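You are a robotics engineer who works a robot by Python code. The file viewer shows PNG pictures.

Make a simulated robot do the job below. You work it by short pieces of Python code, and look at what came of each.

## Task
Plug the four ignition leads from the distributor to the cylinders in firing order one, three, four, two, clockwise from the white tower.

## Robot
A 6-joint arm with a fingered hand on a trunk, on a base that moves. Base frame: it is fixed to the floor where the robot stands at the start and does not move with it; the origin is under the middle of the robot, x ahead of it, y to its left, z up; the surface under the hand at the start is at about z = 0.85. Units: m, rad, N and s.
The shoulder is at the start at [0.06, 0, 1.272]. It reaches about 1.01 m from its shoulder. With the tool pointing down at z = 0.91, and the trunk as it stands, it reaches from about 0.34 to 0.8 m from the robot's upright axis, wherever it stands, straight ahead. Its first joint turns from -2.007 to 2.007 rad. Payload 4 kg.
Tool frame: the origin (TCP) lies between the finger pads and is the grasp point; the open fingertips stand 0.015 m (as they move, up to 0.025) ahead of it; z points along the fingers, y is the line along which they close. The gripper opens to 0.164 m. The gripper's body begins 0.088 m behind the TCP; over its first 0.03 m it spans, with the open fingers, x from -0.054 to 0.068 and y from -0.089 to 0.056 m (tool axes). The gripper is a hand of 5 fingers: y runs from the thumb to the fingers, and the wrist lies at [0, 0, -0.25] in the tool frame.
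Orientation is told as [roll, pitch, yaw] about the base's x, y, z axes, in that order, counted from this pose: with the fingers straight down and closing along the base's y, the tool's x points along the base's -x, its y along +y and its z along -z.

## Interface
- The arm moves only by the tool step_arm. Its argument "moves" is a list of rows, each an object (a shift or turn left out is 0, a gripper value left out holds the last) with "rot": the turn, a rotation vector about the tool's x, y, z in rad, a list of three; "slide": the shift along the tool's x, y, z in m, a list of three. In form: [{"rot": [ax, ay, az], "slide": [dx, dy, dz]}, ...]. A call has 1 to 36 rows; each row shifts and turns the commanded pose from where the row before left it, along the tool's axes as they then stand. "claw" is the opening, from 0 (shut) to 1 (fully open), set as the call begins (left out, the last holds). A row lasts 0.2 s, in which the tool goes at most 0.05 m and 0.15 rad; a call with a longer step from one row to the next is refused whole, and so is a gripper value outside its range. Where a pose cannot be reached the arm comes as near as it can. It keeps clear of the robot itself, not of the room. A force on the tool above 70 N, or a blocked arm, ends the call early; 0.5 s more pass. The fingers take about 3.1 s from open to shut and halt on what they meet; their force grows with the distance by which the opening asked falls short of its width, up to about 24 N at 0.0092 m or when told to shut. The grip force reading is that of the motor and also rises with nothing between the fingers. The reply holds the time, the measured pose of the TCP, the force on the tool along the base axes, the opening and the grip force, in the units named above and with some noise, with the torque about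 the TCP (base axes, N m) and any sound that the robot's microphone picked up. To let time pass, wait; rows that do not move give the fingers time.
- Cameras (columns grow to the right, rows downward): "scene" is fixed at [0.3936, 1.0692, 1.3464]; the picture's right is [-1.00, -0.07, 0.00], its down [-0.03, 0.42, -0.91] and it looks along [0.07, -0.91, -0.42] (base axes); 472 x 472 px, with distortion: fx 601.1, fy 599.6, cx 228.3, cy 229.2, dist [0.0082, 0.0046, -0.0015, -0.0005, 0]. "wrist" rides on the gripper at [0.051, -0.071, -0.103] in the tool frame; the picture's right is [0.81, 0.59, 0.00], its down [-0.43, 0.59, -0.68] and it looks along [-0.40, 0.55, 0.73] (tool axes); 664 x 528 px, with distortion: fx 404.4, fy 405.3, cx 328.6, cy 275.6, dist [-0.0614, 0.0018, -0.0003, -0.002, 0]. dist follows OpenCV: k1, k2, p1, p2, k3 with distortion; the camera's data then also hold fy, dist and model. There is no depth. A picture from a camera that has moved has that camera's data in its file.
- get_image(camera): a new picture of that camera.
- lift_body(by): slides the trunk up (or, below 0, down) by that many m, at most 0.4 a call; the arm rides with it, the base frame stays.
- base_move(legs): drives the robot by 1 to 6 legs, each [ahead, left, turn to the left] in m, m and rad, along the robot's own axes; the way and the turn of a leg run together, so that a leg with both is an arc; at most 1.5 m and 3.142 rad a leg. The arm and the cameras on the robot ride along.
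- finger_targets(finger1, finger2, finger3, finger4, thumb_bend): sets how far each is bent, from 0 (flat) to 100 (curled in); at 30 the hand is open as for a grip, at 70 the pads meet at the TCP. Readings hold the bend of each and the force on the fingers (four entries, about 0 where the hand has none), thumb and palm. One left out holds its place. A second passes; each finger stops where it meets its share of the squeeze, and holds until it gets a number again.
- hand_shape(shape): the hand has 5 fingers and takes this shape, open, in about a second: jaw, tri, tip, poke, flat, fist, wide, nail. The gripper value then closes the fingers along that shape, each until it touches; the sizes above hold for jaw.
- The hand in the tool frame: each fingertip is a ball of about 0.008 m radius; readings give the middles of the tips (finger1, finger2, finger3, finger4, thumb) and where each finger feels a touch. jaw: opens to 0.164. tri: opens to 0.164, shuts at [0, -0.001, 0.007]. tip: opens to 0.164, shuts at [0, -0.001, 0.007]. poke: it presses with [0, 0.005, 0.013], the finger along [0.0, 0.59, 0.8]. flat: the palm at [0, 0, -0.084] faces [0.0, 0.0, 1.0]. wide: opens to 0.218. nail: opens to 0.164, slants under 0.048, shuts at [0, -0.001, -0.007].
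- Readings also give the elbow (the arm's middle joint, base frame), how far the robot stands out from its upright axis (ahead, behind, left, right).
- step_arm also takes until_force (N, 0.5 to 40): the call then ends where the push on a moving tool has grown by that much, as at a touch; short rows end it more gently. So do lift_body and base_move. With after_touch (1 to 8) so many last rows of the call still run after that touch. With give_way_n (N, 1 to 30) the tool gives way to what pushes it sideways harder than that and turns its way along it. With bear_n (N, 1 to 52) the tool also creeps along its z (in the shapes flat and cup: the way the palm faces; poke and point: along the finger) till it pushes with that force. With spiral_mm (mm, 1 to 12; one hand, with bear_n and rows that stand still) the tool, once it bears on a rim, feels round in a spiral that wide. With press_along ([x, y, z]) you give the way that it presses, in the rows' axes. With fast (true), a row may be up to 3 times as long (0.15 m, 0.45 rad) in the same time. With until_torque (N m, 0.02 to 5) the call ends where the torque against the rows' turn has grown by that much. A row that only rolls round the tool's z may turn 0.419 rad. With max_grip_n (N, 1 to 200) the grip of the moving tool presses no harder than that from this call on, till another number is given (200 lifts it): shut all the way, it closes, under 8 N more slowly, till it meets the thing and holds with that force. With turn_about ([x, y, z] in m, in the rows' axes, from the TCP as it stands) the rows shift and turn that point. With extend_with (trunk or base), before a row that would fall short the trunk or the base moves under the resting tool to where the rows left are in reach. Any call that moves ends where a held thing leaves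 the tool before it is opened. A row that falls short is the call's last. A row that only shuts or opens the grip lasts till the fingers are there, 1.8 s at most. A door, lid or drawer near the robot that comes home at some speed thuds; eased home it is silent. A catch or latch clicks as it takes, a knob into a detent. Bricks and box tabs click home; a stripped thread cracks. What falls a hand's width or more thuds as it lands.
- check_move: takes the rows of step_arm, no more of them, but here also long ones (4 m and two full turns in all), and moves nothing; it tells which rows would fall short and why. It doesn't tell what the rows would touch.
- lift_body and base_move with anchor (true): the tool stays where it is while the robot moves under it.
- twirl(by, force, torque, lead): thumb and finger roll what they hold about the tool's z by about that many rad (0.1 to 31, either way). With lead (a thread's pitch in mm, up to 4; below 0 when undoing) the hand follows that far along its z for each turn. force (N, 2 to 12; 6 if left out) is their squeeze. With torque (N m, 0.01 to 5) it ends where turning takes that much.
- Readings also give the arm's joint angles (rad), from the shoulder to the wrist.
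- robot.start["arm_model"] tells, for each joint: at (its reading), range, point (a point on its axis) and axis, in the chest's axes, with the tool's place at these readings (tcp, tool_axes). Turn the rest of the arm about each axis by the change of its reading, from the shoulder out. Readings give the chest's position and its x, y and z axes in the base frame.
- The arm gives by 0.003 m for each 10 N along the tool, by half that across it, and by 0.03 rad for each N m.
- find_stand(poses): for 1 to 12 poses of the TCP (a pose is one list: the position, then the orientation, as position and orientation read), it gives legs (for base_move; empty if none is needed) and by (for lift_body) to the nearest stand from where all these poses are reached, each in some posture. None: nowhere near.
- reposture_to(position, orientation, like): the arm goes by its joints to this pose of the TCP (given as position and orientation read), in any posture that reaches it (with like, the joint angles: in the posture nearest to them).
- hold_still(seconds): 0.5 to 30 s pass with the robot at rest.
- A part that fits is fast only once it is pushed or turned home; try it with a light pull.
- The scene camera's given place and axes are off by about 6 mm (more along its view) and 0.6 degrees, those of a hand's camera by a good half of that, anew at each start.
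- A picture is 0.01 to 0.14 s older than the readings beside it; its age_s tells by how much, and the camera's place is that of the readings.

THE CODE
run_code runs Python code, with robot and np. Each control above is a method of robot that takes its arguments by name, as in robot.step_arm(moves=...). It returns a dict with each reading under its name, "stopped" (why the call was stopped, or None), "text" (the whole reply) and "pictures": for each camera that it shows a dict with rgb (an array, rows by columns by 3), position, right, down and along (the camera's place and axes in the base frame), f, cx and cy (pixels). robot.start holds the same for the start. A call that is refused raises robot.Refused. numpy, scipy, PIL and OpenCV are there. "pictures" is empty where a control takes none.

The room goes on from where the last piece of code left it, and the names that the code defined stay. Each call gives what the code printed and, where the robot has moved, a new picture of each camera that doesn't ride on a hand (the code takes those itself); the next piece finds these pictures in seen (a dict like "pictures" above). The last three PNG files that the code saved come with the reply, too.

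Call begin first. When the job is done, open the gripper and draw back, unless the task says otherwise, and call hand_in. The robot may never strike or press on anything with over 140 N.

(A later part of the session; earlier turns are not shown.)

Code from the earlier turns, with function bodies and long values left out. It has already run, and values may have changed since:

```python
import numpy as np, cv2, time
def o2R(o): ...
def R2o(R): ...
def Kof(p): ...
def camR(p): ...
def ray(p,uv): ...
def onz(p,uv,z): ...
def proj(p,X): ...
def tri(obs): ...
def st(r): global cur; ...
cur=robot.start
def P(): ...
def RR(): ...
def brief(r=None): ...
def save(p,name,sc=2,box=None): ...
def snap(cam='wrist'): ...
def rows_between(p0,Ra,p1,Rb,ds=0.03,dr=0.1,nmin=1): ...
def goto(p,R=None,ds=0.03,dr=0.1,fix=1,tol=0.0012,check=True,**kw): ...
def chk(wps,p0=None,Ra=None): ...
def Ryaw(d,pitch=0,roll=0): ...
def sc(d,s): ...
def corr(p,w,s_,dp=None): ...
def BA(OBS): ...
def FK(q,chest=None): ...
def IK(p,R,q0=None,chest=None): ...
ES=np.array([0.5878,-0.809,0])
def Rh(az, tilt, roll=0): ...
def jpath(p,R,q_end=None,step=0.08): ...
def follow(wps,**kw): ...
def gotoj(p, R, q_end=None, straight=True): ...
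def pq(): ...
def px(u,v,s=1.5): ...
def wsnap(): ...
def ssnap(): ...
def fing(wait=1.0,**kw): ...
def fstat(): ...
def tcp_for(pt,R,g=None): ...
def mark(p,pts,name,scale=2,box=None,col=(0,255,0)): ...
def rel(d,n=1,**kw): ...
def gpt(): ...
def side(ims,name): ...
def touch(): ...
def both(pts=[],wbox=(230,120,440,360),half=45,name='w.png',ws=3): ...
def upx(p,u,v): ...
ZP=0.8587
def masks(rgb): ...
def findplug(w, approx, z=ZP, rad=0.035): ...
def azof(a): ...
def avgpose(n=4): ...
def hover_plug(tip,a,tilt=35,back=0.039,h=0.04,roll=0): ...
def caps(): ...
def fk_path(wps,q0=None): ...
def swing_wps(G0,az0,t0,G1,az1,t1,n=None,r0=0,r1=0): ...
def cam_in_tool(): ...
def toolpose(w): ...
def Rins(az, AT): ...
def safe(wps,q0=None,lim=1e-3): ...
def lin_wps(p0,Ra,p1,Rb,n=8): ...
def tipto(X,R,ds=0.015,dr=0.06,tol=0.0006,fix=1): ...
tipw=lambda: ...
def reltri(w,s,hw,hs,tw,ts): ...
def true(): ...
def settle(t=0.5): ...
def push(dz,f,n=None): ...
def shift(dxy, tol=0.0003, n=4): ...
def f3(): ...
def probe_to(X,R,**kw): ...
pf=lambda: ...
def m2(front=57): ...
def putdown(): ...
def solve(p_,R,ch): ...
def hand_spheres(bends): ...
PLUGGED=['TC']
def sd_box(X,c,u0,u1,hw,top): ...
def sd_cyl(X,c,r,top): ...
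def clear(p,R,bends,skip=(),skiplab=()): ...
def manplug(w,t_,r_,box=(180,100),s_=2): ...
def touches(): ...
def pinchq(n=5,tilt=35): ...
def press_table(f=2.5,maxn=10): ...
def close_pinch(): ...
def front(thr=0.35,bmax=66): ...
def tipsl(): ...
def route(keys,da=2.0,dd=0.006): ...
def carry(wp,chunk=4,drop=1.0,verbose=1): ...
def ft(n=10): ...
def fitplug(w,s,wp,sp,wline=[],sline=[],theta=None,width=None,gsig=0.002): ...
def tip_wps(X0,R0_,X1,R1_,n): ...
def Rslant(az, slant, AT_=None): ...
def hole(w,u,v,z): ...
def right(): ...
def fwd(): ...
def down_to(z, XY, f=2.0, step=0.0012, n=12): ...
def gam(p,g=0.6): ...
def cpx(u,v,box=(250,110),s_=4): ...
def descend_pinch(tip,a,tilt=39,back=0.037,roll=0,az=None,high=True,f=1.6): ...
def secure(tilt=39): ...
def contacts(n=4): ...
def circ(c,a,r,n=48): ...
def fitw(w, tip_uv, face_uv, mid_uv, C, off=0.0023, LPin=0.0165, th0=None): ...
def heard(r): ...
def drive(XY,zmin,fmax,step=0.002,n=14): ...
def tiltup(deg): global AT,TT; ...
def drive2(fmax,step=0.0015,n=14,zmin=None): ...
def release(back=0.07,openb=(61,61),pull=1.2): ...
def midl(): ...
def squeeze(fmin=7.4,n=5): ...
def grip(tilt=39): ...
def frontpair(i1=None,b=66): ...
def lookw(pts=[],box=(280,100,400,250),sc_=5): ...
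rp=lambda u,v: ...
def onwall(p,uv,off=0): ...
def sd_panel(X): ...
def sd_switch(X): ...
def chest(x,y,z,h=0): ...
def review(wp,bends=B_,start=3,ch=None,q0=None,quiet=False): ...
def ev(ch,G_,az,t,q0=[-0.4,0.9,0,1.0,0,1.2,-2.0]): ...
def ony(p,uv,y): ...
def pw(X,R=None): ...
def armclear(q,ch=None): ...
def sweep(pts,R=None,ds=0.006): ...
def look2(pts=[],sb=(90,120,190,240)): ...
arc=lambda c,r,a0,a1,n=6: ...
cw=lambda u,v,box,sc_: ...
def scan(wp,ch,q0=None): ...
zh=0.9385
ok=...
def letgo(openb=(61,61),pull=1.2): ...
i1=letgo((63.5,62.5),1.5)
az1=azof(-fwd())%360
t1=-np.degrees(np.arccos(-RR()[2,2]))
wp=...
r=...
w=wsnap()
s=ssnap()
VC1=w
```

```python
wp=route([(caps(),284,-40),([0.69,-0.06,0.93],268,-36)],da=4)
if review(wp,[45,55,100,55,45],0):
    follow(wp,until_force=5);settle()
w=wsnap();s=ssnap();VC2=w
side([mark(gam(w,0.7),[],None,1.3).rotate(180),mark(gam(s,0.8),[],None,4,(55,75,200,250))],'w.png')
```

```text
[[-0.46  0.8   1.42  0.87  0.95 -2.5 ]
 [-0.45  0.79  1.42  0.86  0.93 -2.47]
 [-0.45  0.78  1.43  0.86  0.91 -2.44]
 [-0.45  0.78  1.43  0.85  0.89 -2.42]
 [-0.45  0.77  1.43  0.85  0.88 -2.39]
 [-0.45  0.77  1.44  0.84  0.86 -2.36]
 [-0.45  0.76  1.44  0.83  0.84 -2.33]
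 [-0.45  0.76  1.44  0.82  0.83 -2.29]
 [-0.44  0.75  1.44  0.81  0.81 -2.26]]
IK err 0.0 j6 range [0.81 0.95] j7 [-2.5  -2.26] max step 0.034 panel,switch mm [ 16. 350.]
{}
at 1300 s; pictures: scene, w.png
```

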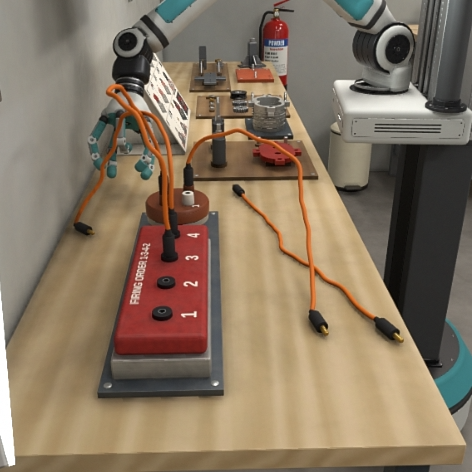

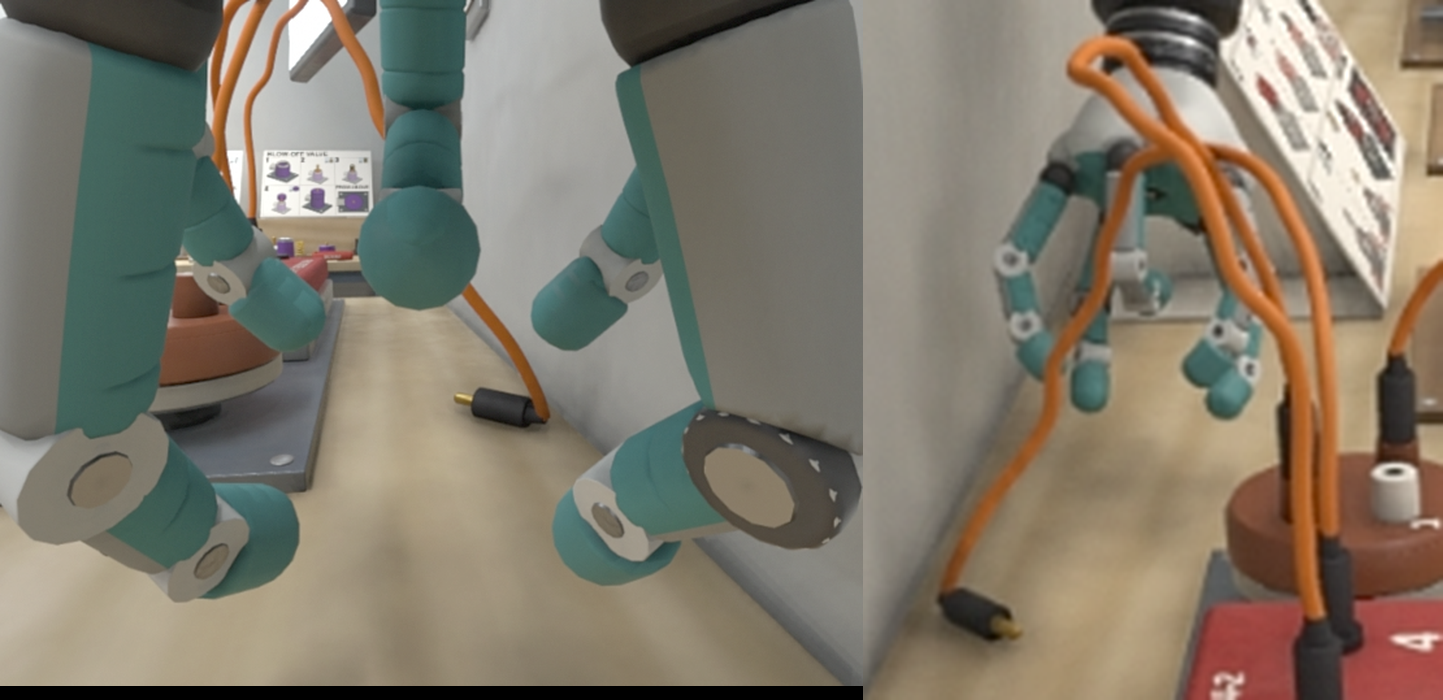

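```python
r13=lambda u,v:px(862-u,685-v,1.3)
sp=lambda u,v:cw(u-863,v,(55,75),4)
tC=onz(s,sp(1018,631),ZP);bC=onz(s,sp(944,597),ZP);print('scene',tC,bC,azof(tC-bC))
print('tri',tri([(s,sp(1018,631)),(VC2,r13(455,398)),(VC1,r13(612,407))]),tri([(s,sp(944,597)),(VC2,r13(547,418))]))
def curve3(sv,spts,views):
    out=[]
    for uv in spts:
        o,d=ray(sv,uv);ts=np.linspace(0.7,1.5,801);X=o+ts[:,None]*d;cost=np.zeros(len(ts))
        for v_,poly in views:
            poly=np.array(poly);dense=np.vstack([np.linspace(poly[i],poly[i+1],30) for i in range(len(poly)-1)])
            ok=((X-v_['position'])@v_['along'])>0.05
            U=proj(v_,X);dd=np.linalg.norm(U[:,None]-dense[None],axis=2).min(1);dd[~ok]=1e3;cost+=np.minimum(dd,30)**2
        i=cost.argmin();out.append(np.r_[X[i],np.sqrt(cost[i])])
    return np.array(out)
c2=[r13(*u) for u in [(546,415),(535,385),(515,350),(470,293),(420,215),(380,125),(370,70),(345,30),(330,0)]]
c1=[r13(*u) for u in [(720,420),(680,345),(650,298),(615,250),(603,205),(592,160),(545,95),(525,30),(503,0)]]
print(curve3(s,[sp(*u) for u in [(950,580),(970,530),(1015,470),(1048,415),(1055,360),(1092,305),(1105,240),(1130,170),(1160,152)]],[(VC2,c2),(VC1,c1)]))
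```

```text
scene [0.7105 0.0952 0.8587] [0.7555 0.0613 0.8587] 142.99973031173653
tri (array([0.7089, 0.0959, 0.8584]), [array([0.8, 0.3]), array([-0.7,  1. ]), array([-1.2, -0.2])]) (array([0.7554, 0.0604, 0.858 ]), [array([0.2, 0.1]), array([-0.6,  0.4])])
[[ 0.7505  0.0641  0.869   1.6184]
 [ 0.7311  0.0841  0.9038  1.394 ]
 [ 0.7153  0.0589  0.9235  1.4152]
 [ 0.6999  0.0501  0.9476  2.3761]
 [ 0.6853  0.0794  0.9849 11.9551]
 [ 0.6726  0.0573  1.0032  4.3935]
 [ 0.6631  0.0611  1.0344  0.7649]
 [ 0.6387  0.1024  1.0771 15.1504]
 [ 0.623   0.1127  1.0876 38.0512]]
at 1300 s; pictures: none, as the robot has not moved
```

```python
fing(finger1=48,thumb_bend=48,finger2=59,finger4=60,wait=0.5);true()
BH=[48,59,100,60,48]
wp=route([(caps(),268,-36),([0.702,0.0,0.935],262,-42),([0.706,0.03,0.935],262,-42)],da=4)
wp2=route([([0.706,0.03,0.935],262,-42),([0.710,0.075,0.935],262,-42)])
if review(wp+wp2,BH,0):
    follow(wp,until_force=4);settle()
w=wsnap();s=ssnap();VC3=w
side([mark(gam(w,0.7),[caps(),[0.708,0.055,0.935]],None,1.3).rotate(180),mark(gam(s,0.8),[caps(),[0.708,0.055,0.935]],None,4,(55,75,200,250))],'w.png')
```

```text
[[-0.46  0.76  1.43  0.82  0.8  -2.25]
 [-0.48  0.78  1.41  0.88  0.76 -2.24]
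 [-0.5   0.8   1.39  0.95  0.72 -2.24]
 [-0.53  0.83  1.34  0.94  0.71 -2.2 ]
 [-0.55  0.87  1.27  0.92  0.71 -2.14]
 [-0.58  0.91  1.2   0.88  0.71 -2.08]]
IK err 0.0 j6 range [0.71 0.8 ] j7 [-2.25 -2.03] max step 0.021 panel,switch mm [ 16. 237.]
{'wall': (6.2, 'f4.1')}
at 1306 s; pictures: scene, w.png
```

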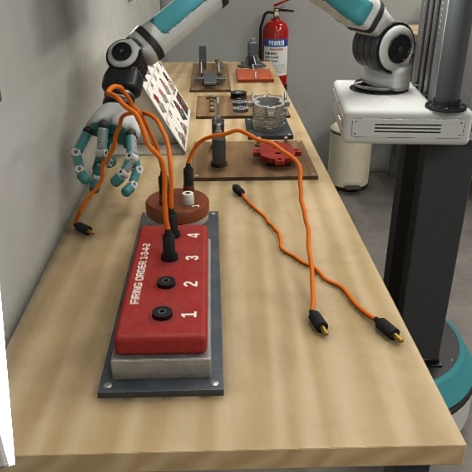

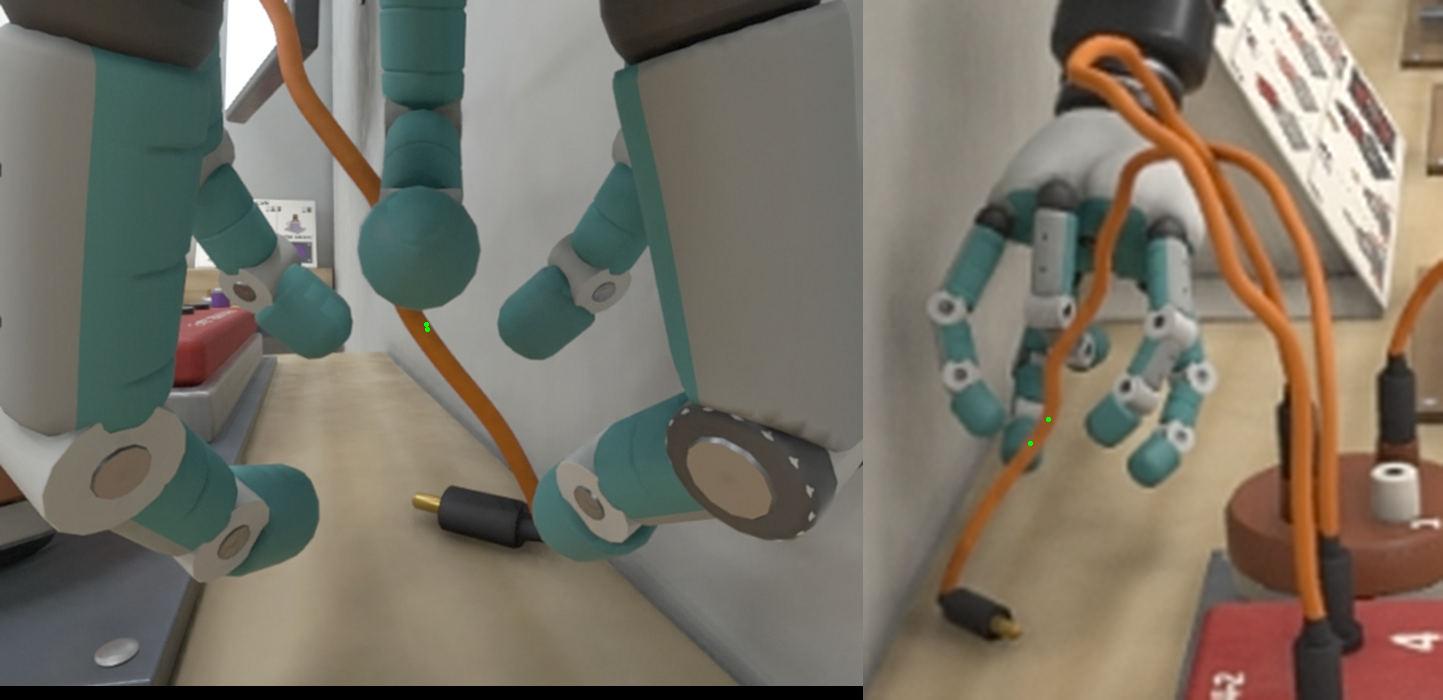

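```python
wp2=route([(caps(),262,-42),([0.709,0.072,0.935],261,-42)])
if review(wp2,BH,0,quiet=True):
    follow(wp2,until_force=3);settle()
    i0=mark(gam(wsnap(),0.7),[],None,1.0).rotate(180)
    fing(finger2=66,finger4=66,wait=0.5);fing(finger2=70,finger4=70,wait=0.5);true();fstat();print(touches())
w=wsnap();s=ssnap()
side([i0,mark(gam(w,0.7),[],None,1.0).rotate(180),mark(gam(s,0.8),[],None,3,(55,75,200,250))],'w.png')
```

```text
IK err 0.0 j6 range [0.7  0.71] j7 [-2.13 -2.03] max step 0.018 panel,switch mm [ 27. 240.]
{'wall': (8.2, 'f4.1')}
bend [48.0, 70.0, 100.0, 70.0, 48.0] ff [0.0, 0.0, 0.0, 0.1, 0.0, 0.0] tips(s,l,z)mm [[43.0, 32.5, 7.0], [-2.0, 8.3, 7.8], [21.5, 0.9, -46.8], [-2.9, -7.2, 7.2], [42.7, -31.5, 6.8]]
[None, None, None, None, None]
at 1311 s; pictures: scene, w.png
```

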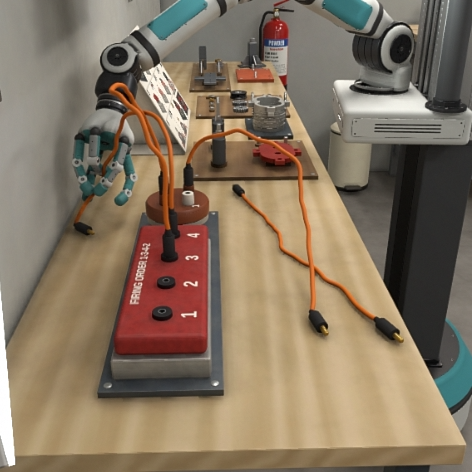

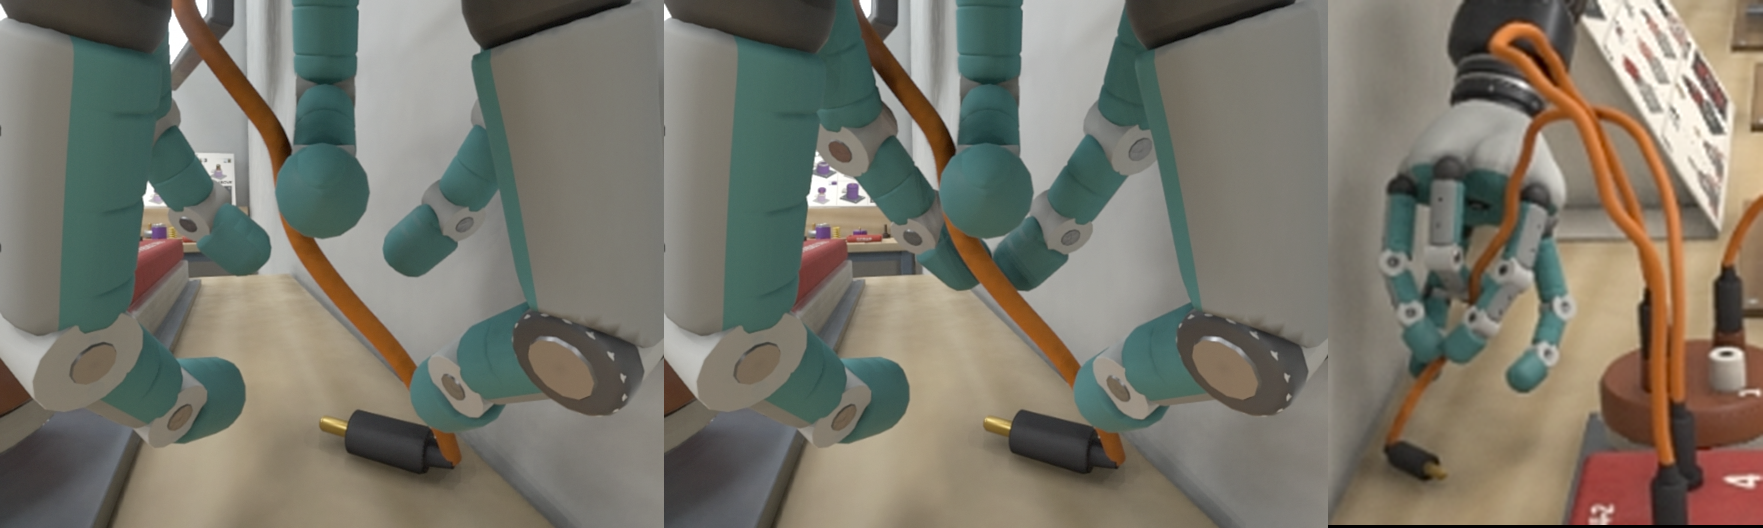

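```python
BH=[48,70,100,70,48]
wp=route([(caps(),261,-42),([0.675,0.0,0.932],268,-42),([0.655,-0.06,0.925],275,-42)])
if review(wp,BH,0,quiet=True):
    r=follow(wp,until_force=3);settle();print(cur['mean force'])
w=wsnap();s=ssnap()
side([mark(gam(w,0.7),[],None,1.3).rotate(180),mark(gam(s,0.8),[],None,4,(55,75,200,250))],'w.png')
```

```text
IK err 0.0 j6 range [0.7  0.87] j7 [-2.53 -2.07] max step 0.023 panel,switch mm [ 30. 246.]
{'wall': (20.0, 'f4.1')}
[-0.17, 0.03, -0.03]
at 1318 s; pictures: scene, w.png
```

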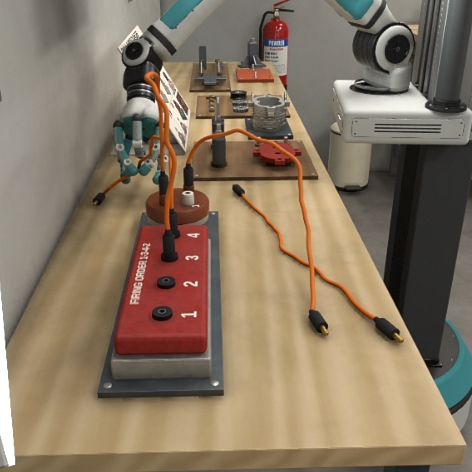

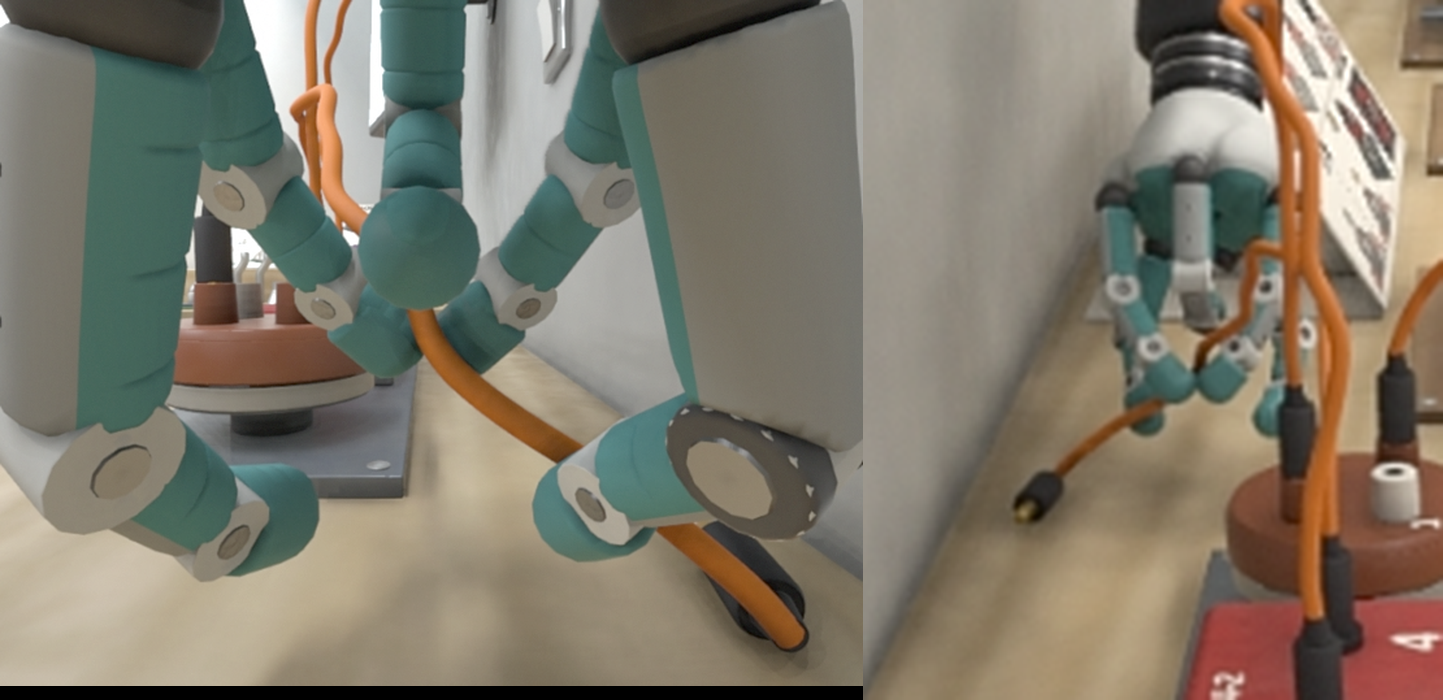

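```python
_clear0=clear
def clear(p,R,bends,skip=(),skiplab=()):
    out=_clear0(p,R,bends,skip,skiplab)
    S,lab=hand_spheres(bends);X=p+S[:,:3]@R.T;r=S[:,3]
    D={'post1':sd_cyl(X,np.array([0.511,-0.27,0]),0.024,0.995),'post2':sd_cyl(X,np.array([0.52,-0.355,0]),0.024,1.015),
       'board':np.max([X[:,0]-0.57,X[:,1]+0.205,X[:,2]-0.872],axis=0)}
    out+=[(round(float((d-r).min())*1000,1),k,lab[int((d-r).argmin())]) for k,d in D.items()]
    return sorted(out)
wp=route([(caps(),275,-42),([0.60,-0.115,0.91],284,-40)])
if review(wp,BH,0,quiet=True):
    r=follow(wp,until_force=3);settle();print(cur['mean force'])
w=wsnap();s=ssnap()
side([mark(gam(w,0.7),[],None,1.3).rotate(180),mark(gam(s,0.8),[],None,4,(75,75,220,250))],'w.png')
```

```text
IK err 0.0 j6 range [0.87 0.93] j7 [-2.72 -2.55] max step 0.014 panel,switch mm [ 34. 373.]
{'table': (17.3, 'f1.tip'), 'board': (12.6, 'f1.1'), 'card': (18.3, 'wrist')}
STOPPED stopped in row 2: the held thing left the tool; the commanded pose is now the measured one
[-0.21, 0.1, 0.03]
at 1319 s; pictures: scene, w.png
```

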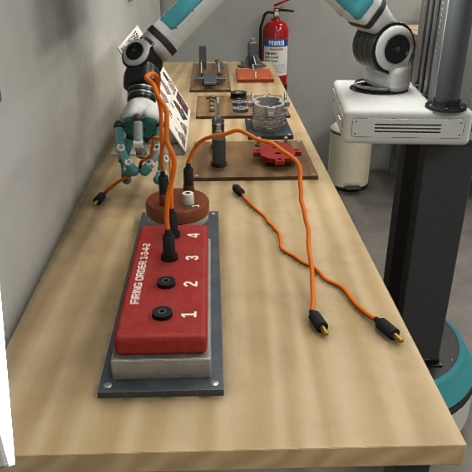

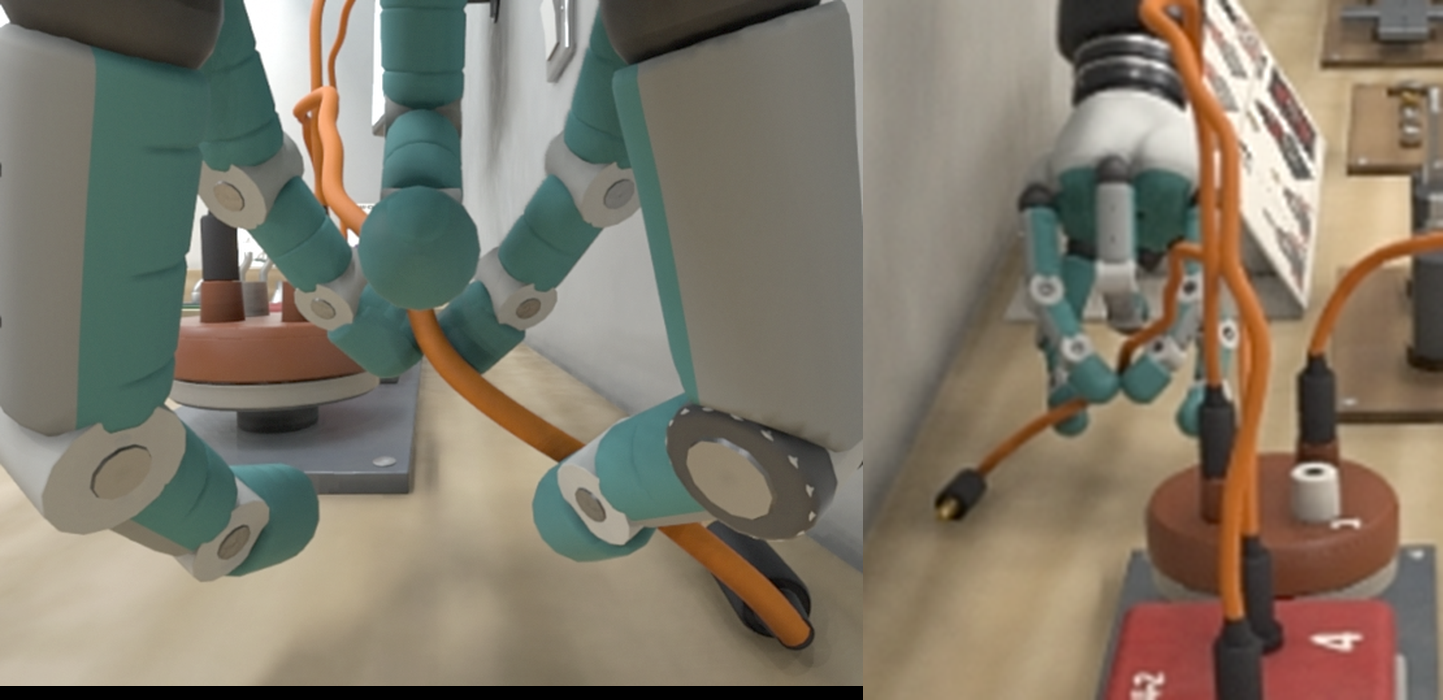

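```python
def azt():
    z=RR()[:,2];s_=RR()@ES;t=np.degrees(np.arctan2(s_[2],-z[2]));d=s_*np.cos(np.radians(t))+z*np.sin(np.radians(t));return azof(d)%360,t
for k in range(4):
    a_,t_=azt()
    wp=route([(caps(),a_,t_),([0.602,-0.112,0.912],284,-40)])
    r=follow(wp,until_force=3);settle();print(cur['mean force'],caps())
    if not r['stopped'] or 'held thing' not in r['stopped']: break
w=wsnap();s=ssnap()
side([mark(gam(w,0.7),[],None,1.3).rotate(180),mark(gam(s,0.8),[],None,4,(75,75,220,250))],'w.png')
```

```text
[0.36, 0.63, 0.12] [ 0.6015 -0.1143  0.9113]
at 1323 s; pictures: scene, w.png
```

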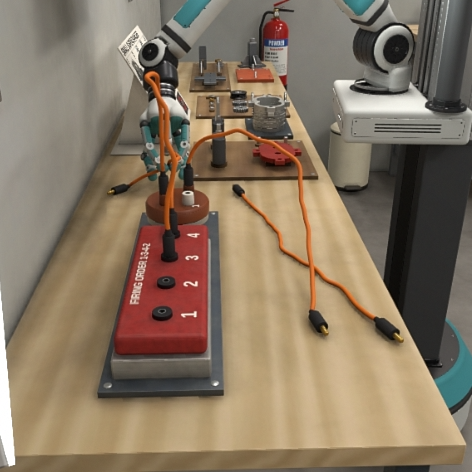

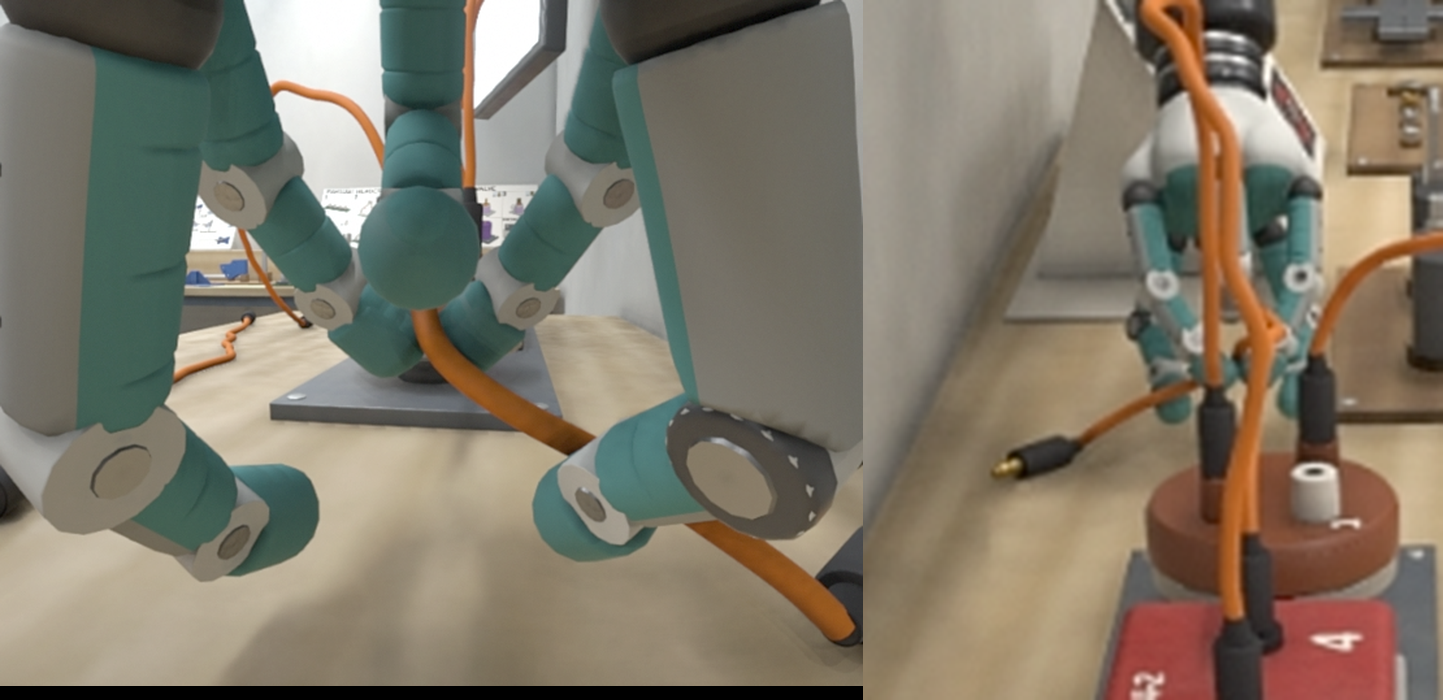

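```python
def drag(keys,B=None):
    for kk in keys:
        for k in range(4):
            a_,t_=azt()
            wp=route([(caps(),a_,t_),kk])
            if k==0 and not review(wp,B or BH,0,quiet=True): return
            r=follow(wp,until_force=3);settle()
            if not r['stopped'] or 'held thing' not in r['stopped']: break
        print(cur['mean force'],caps())
        if r['stopped']: return
drag([([0.565,-0.095,0.912],282,-40),([0.555,-0.055,0.912],282,-40)])
w=wsnap();s=ssnap()
side([mark(gam(w,0.7),[],None,1.3).rotate(180),mark(gam(s,0.8),[],None,4,(75,75,220,250))],'w.png')
```

```text
IK err 0.0 j6 range [0.85 0.92] j7 [-2.72 -2.72] max step 0.018 panel,switch mm [ 50. 420.]
{'board': (15.2, 'f1.1'), 'table': (18.6, 'f1.tip'), 'card': (20.8, 'wrist')}
[0.21, -0.25, -0.52] [ 0.5635 -0.096   0.9098]
IK err 0.0 j6 range [0.81 0.84] j7 [-2.71 -2.66] max step 0.011 panel,switch mm [ 70. 390.]
{'table': (17.5, 'f1.tip')}
[0.07, -0.42, -0.07] [ 0.5555 -0.058   0.9102]
at 1328 s; pictures: scene, w.png
```

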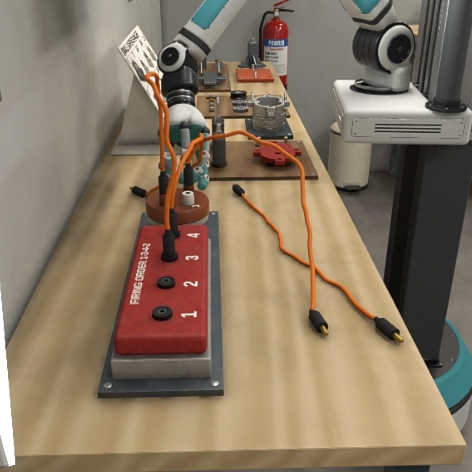

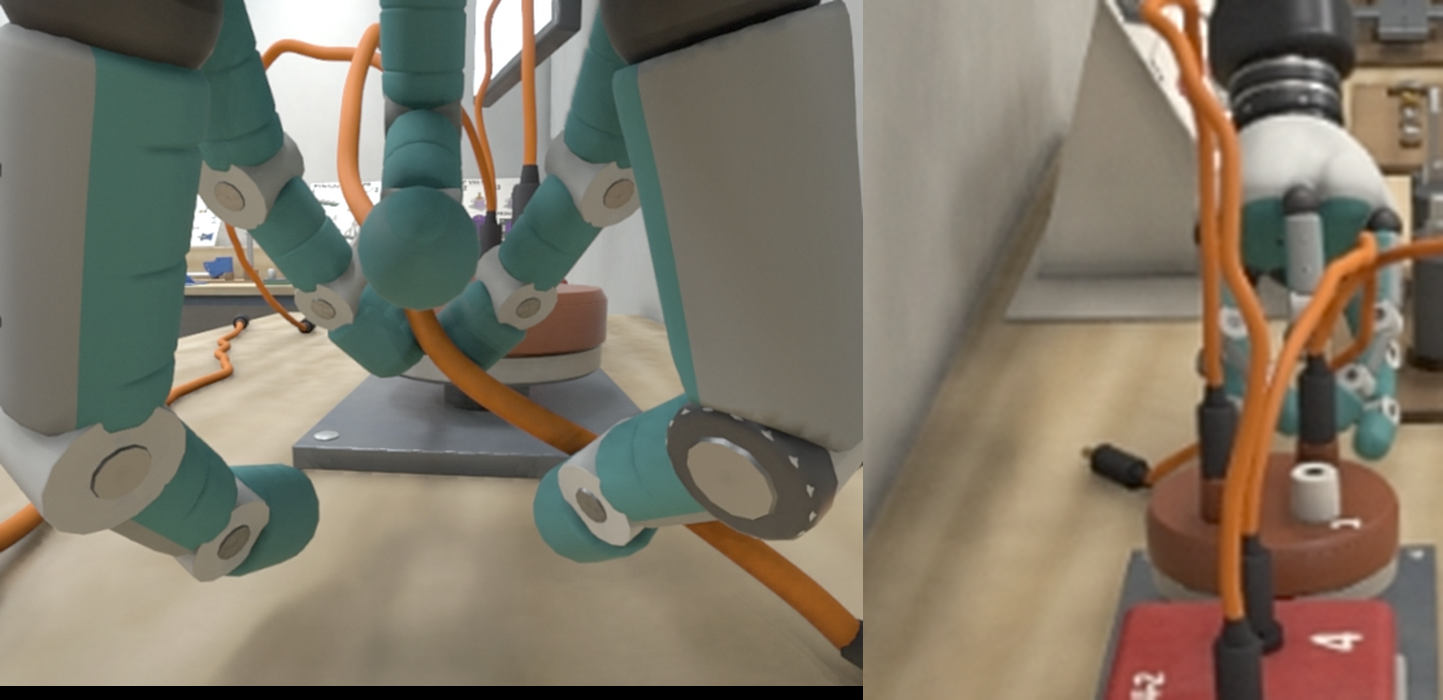

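```python
fing(finger2=58,finger4=58,wait=0.5);true()
BH=[48,58,100,58,48]
drag([([0.57,-0.11,0.92],282,-38)])
s=ssnap();mark(gam(s,0.8),[],'s.png',6,(100,110,220,230))
wp=route([(caps(),282,-38),([0.61,-0.125,0.915],295,-15),([0.65,-0.115,0.90],305,8)],da=4)
if review(wp,BH,0):
    follow(wp,until_force=4);settle()
    fing(finger1=55,thumb_bend=55,finger2=61,finger4=61,wait=0.5);true()
w,s=look2(sb=(100,110,220,230))
```

```text
IK err 0.0 j6 range [0.82 0.85] j7 [-2.67 -2.65] max step 0.009 panel,switch mm [ 60. 389.]
{'table': (24.1, 'f1.tip'), 'board': (23.6, 'f1.2')}
[0.41, 0.18, -0.36] [ 0.5673 -0.1032  0.9235]
[[-0.44  0.56  1.79  0.85  0.86 -2.6 ]
 [-0.46  0.59  1.69  0.64  0.89 -2.47]
 [-0.49  0.62  1.6   0.44  0.93 -2.37]
 [-0.53  0.66  1.52  0.26  0.96 -2.28]
 [-0.59  0.71  1.43  0.07  1.   -2.18]
 [-0.64  0.76  1.35 -0.1   1.03 -2.1 ]]
IK err 0.0 j6 range [0.86 1.04] j7 [-2.6  -2.08] max step 0.075 panel,switch mm [ 16. 336.]
{'board': (17.3, 'f1.tip')}
at 1340 s; pictures: scene, s.png, w.png
```

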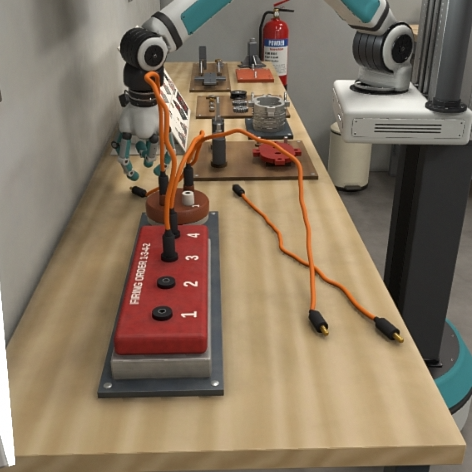

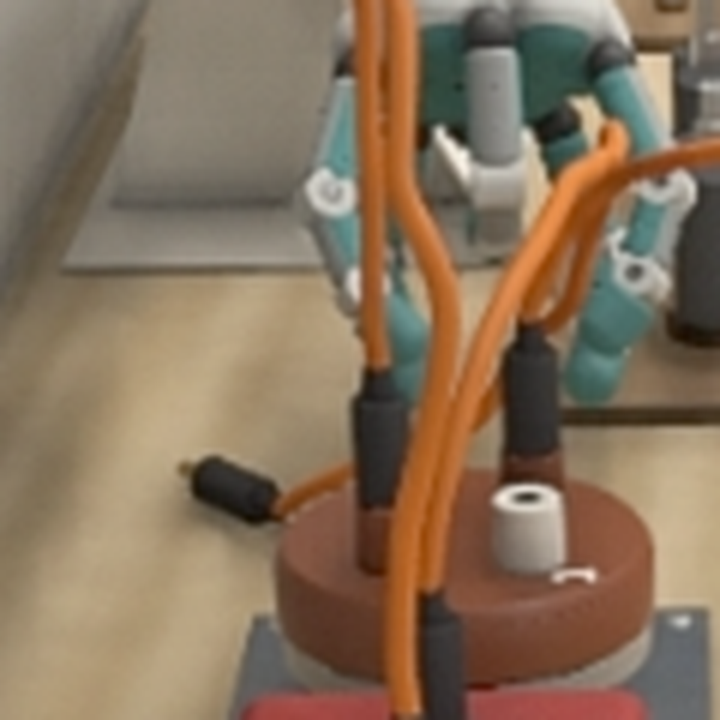

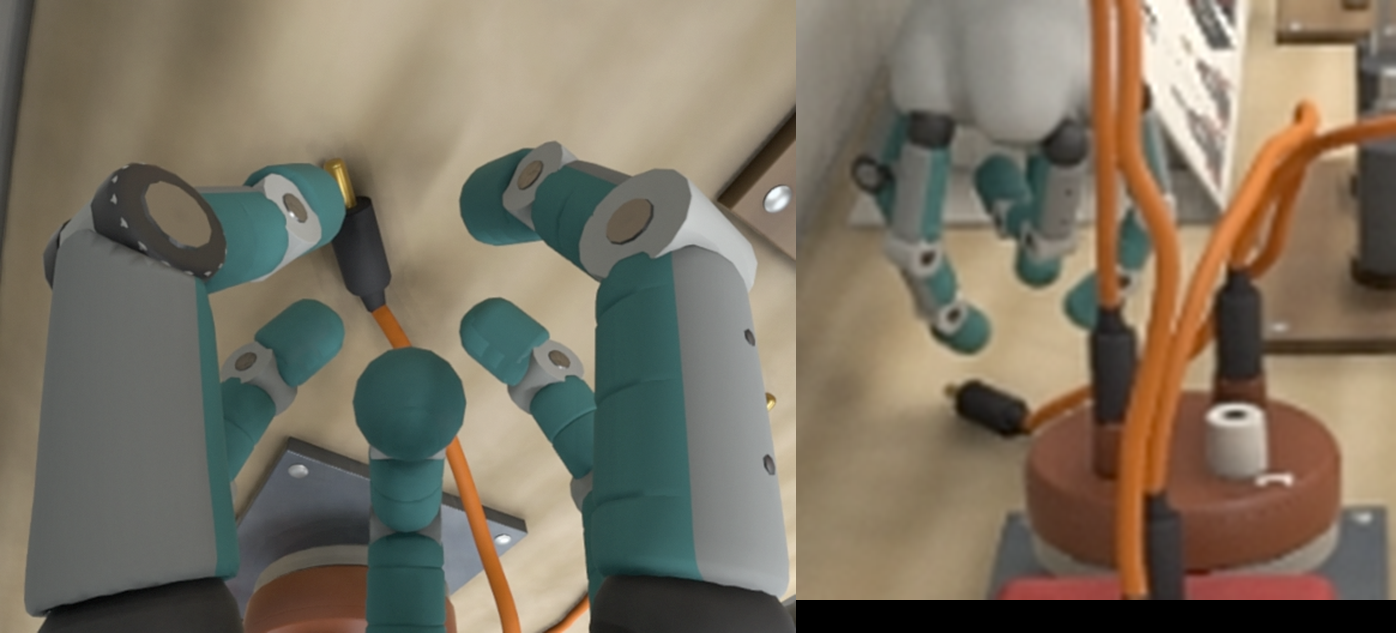

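```python
tip=onz(w,px(333,161,1.2),ZP);rear=onz(w,px(376,306,1.2),ZP);a=(tip-rear)/np.linalg.norm(tip-rear);print(tip,rear,azof(a))
az0=azof(a)%360;G_=tip-a*0.032
wp=route([(caps(),305,8),(G_+[0,0,0.028],az0,8)],da=4)
wp2=route([(G_+[0,0,0.004],az0,8),([0.662,-0.20,0.863],288,8)])
if review(wp+wp2,[55,61,100,61,55],0):
    follow(wp);settle()
    descend_pinch(tip,a,tilt=8,back=0.032,high=True,f=1.2)
    fing(finger2=100,finger4=100,wait=0.5);fstat();squeeze(6.0,3)
    rel([0,0,0.004],2);settle();print(caps(),cur['mean force'],cur['finger forces'])
    wp=route([(caps(),az0,8),([0.662,-0.20,0.863],288,8)])
    carry(wp,chunk=6);print(cur['mean force'])
w,s=look2(sb=(100,110,220,230))
```

```text
[ 0.6894 -0.1309  0.8587] [ 0.6465 -0.0923  0.8587] -41.90628577863611
[[-0.66  0.8   1.32 -0.16  1.03 -2.13]
 [-0.64  0.85  1.31 -0.17  0.96 -2.28]
 [-0.61  0.83  1.36 -0.17  0.95 -2.17]
 [-0.58  0.8   1.4  -0.17  0.95 -2.06]
 [-0.55  0.78  1.44 -0.17  0.94 -1.96]]
IK err 0.0 j6 range [0.94 1.03] j7 [-2.31 -1.89] max step 0.061 panel,switch mm [ 28. 333.]
{'table': (2.9, 'f4.tip')}
xy err [1.7 2.7]
xy err [-0.7 -1.5]
press [ 0.6654 -0.1088  0.8603] [0.1, 1.3, 0.0, 3.7, 0.0, 0.0] [-0.16, 1.63, 5.32]
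bend [55.0, 68.0, 100.0, 68.0, 55.0] ff [0.1, 6.2, 0.0, 6.8, 0.0, 0.0] tips(s,l,z)mm [[31.3, 22.8, 7.1], [-2.9, 14.5, 5.2], [21.5, 0.9, -46.8], [-2.9, -13.7, 5.2], [31.2, -23.3, 7.1]]
[ 0.6653 -0.1114  0.8621] [-0.01, -0.1, -0.52] [0.0, 5.6, 0.0, 5.6, 0.1, 0.0]
0 [ 0.665 -0.143  0.864] [0.0, 5.6, 0.0, 5.6, 0.0] z [4.8, 4.6] sep 29.2 l -0.1
6 [ 0.665 -0.177  0.863] [0.0, 5.7, 0.1, 5.5, 0.0] z [5.1, 4.1] sep 29.2 l -0.1
12 [ 0.664 -0.198  0.863] [0.0, 5.6, 0.1, 5.6, 0.1] z [4.6, 5.6] sep 29.2 l -0.1
[0.11, -0.52, -0.18]
at 1363 s; pictures: scene, w.png
```

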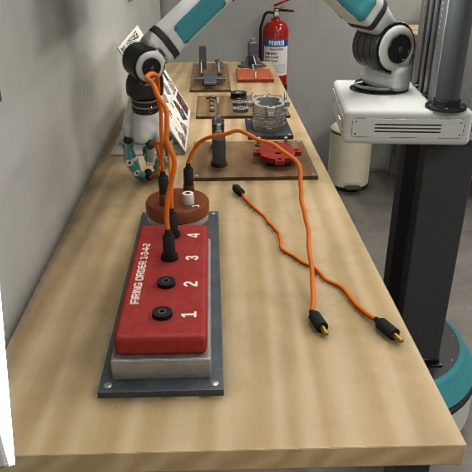

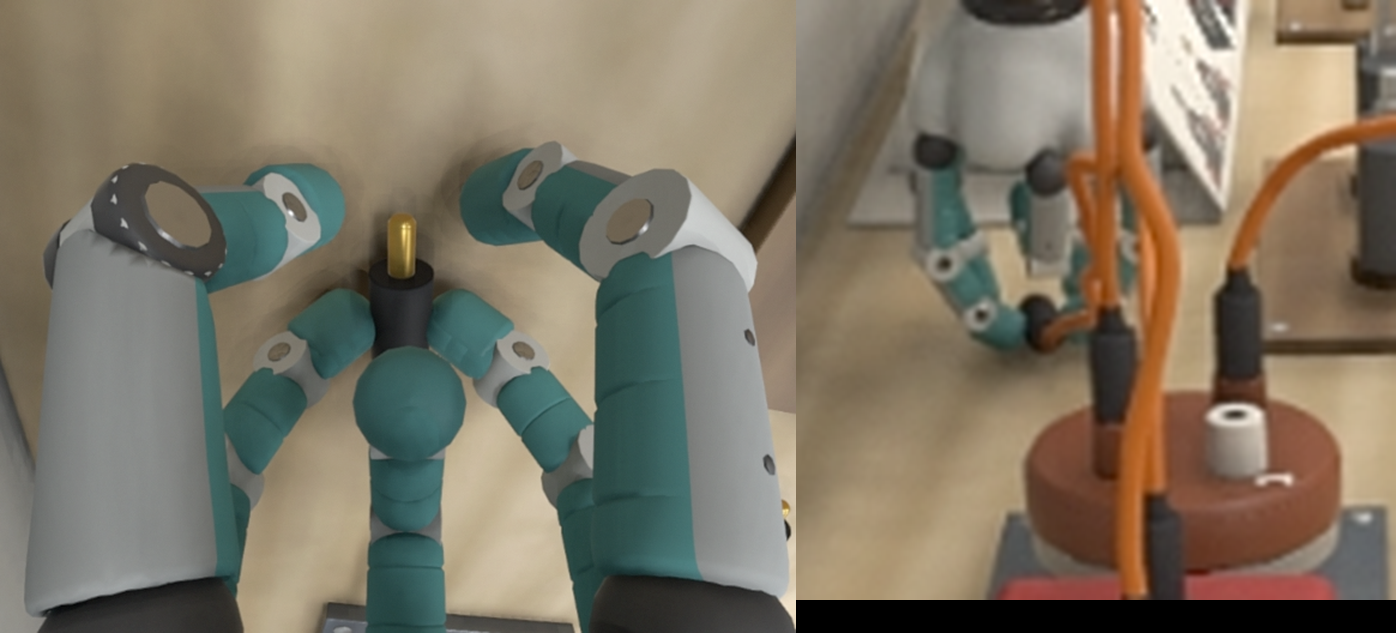

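```python
wp=route([(caps(),288,8),([0.666,-0.218,0.863],289,8)])
carry(wp,chunk=2);print(cur['mean force'])
rel([0,0,-0.005],4,until_force=1.5);settle();print(caps(),cur['mean force'])
fing(finger2=61,finger4=61,wait=0.5);true()
rel([0,0,0.022],4);settle();G1=caps()
wp=route([(G1,289,8),([0.663,-0.21,0.885],289,39)],da=4)
if review(wp,[57,61,100,61,57],0):
    follow(wp);fing(finger1=57,thumb_bend=57,wait=0.5);settle()
    w=wsnap();s=ssnap();side([mark(w,[],None,2,(180,100,490,400)),mark(gam(s,0.8),[],None,5,(90,90,200,210))],'w.png')
```

```text
0 [ 0.665 -0.207  0.866] [0.0, 5.6, 0.0, 5.6, 0.0] z [5.1, 4.8] sep 29.2 l -0.1
2 [ 0.667 -0.217  0.866] [0.0, 5.6, 0.1, 5.6, 0.1] z [5.3, 4.9] sep 29.2 l -0.1
[-0.35, -0.22, -0.3]
[ 0.6661 -0.2172  0.8622] [0.13, 0.3, -0.01]
[[-0.54  0.73  1.49 -0.24  0.98 -1.86]
 [-0.56  0.74  1.47 -0.32  1.01 -1.79]
 [-0.59  0.76  1.45 -0.38  1.05 -1.73]
 [-0.62  0.78  1.43 -0.45  1.09 -1.68]
 [-0.64  0.8   1.41 -0.5   1.14 -1.63]
 [-0.67  0.83  1.39 -0.56  1.18 -1.59]
 [-0.69  0.86  1.36 -0.61  1.23 -1.55]
 [-0.71  0.88  1.33 -0.66  1.28 -1.51]]
IK err 0.0 j6 range [0.98 1.28] j7 [-1.86 -1.51] max step 0.072 panel,switch mm [ 29. 318.]
{'table': (21.8, 'f4.tip')}
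at 1374 s; pictures: scene, w.png
```

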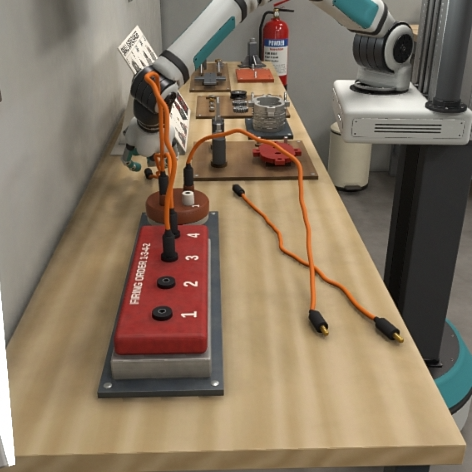

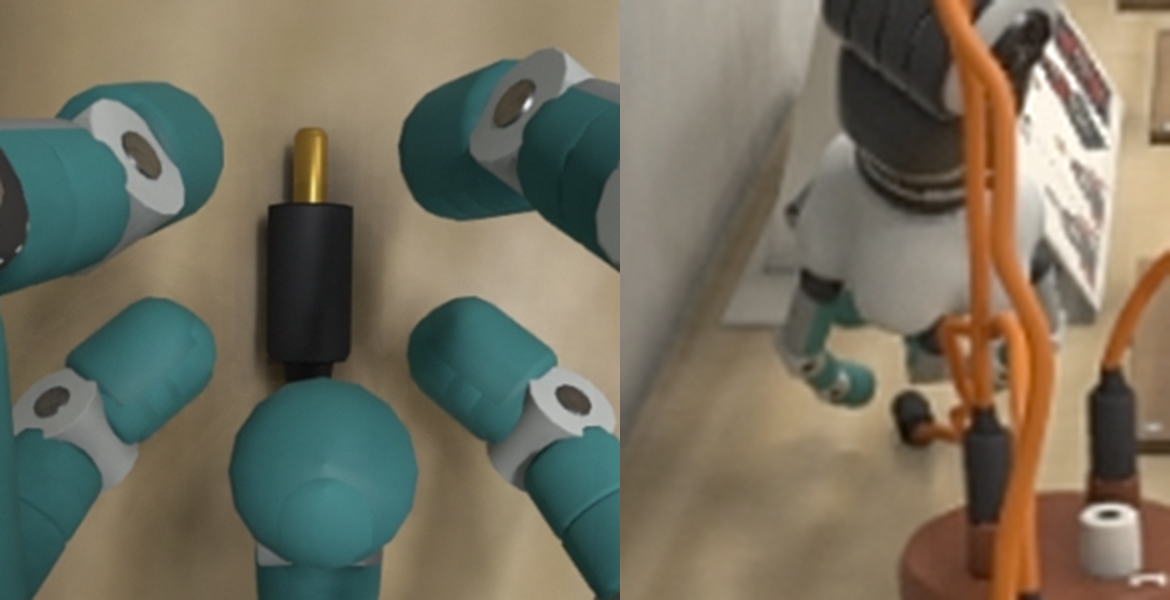

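```python
tip,a=manplug(w,(311,128),(309,361))
descend_pinch(tip,a,back=0.0405,high=True)
ff=cur['finger forces'];print(ff)
i0=mark(wsnap(),[],None,2.5,(230,120,440,360))
if min(ff[1],ff[3])>1.3:
    i1=grip();side([i0,i1],'w.png')
else: i0.save('w.png')
```

```text
[ 0.6766 -0.2505  0.8587] -71.51258690642975 len 0.04849327553828547
xy err [-0.  -0.2]
press [ 0.6635 -0.2098  0.858 ] [0.0, 1.6, 0.0, 3.0, 0.0, 0.0] [0.74, -0.82, 4.21]
[0.0, 1.6, 0.0, 3.0, 0.0, 0.0]
bend [56.0, 67.0, 100.0, 67.0, 56.0] ff [0.0, 5.0, 0.0, 5.0, 0.0, 0.0] tips(s,l,z)mm [[28.4, 21.9, 6.9], [-4.7, 14.2, 6.2], [21.5, 0.9, -46.8], [-4.5, -14.4, 5.7], [29.7, -21.8, 7.8]]
['finger2', 'finger4'] 68.0 68.0 7.6 7.6 [[-1.9, 14.6, 5.6], [-2.1, -13.2, 5.5]]
contact down f2,f4, sep, z2,z4 (mm) [ 5.2  5.4 17.   5.2  5.1] [0.0, 7.7, 0.0, 7.7, 0.1, 0.0]
at 1390 s; pictures: scene, w.png
```

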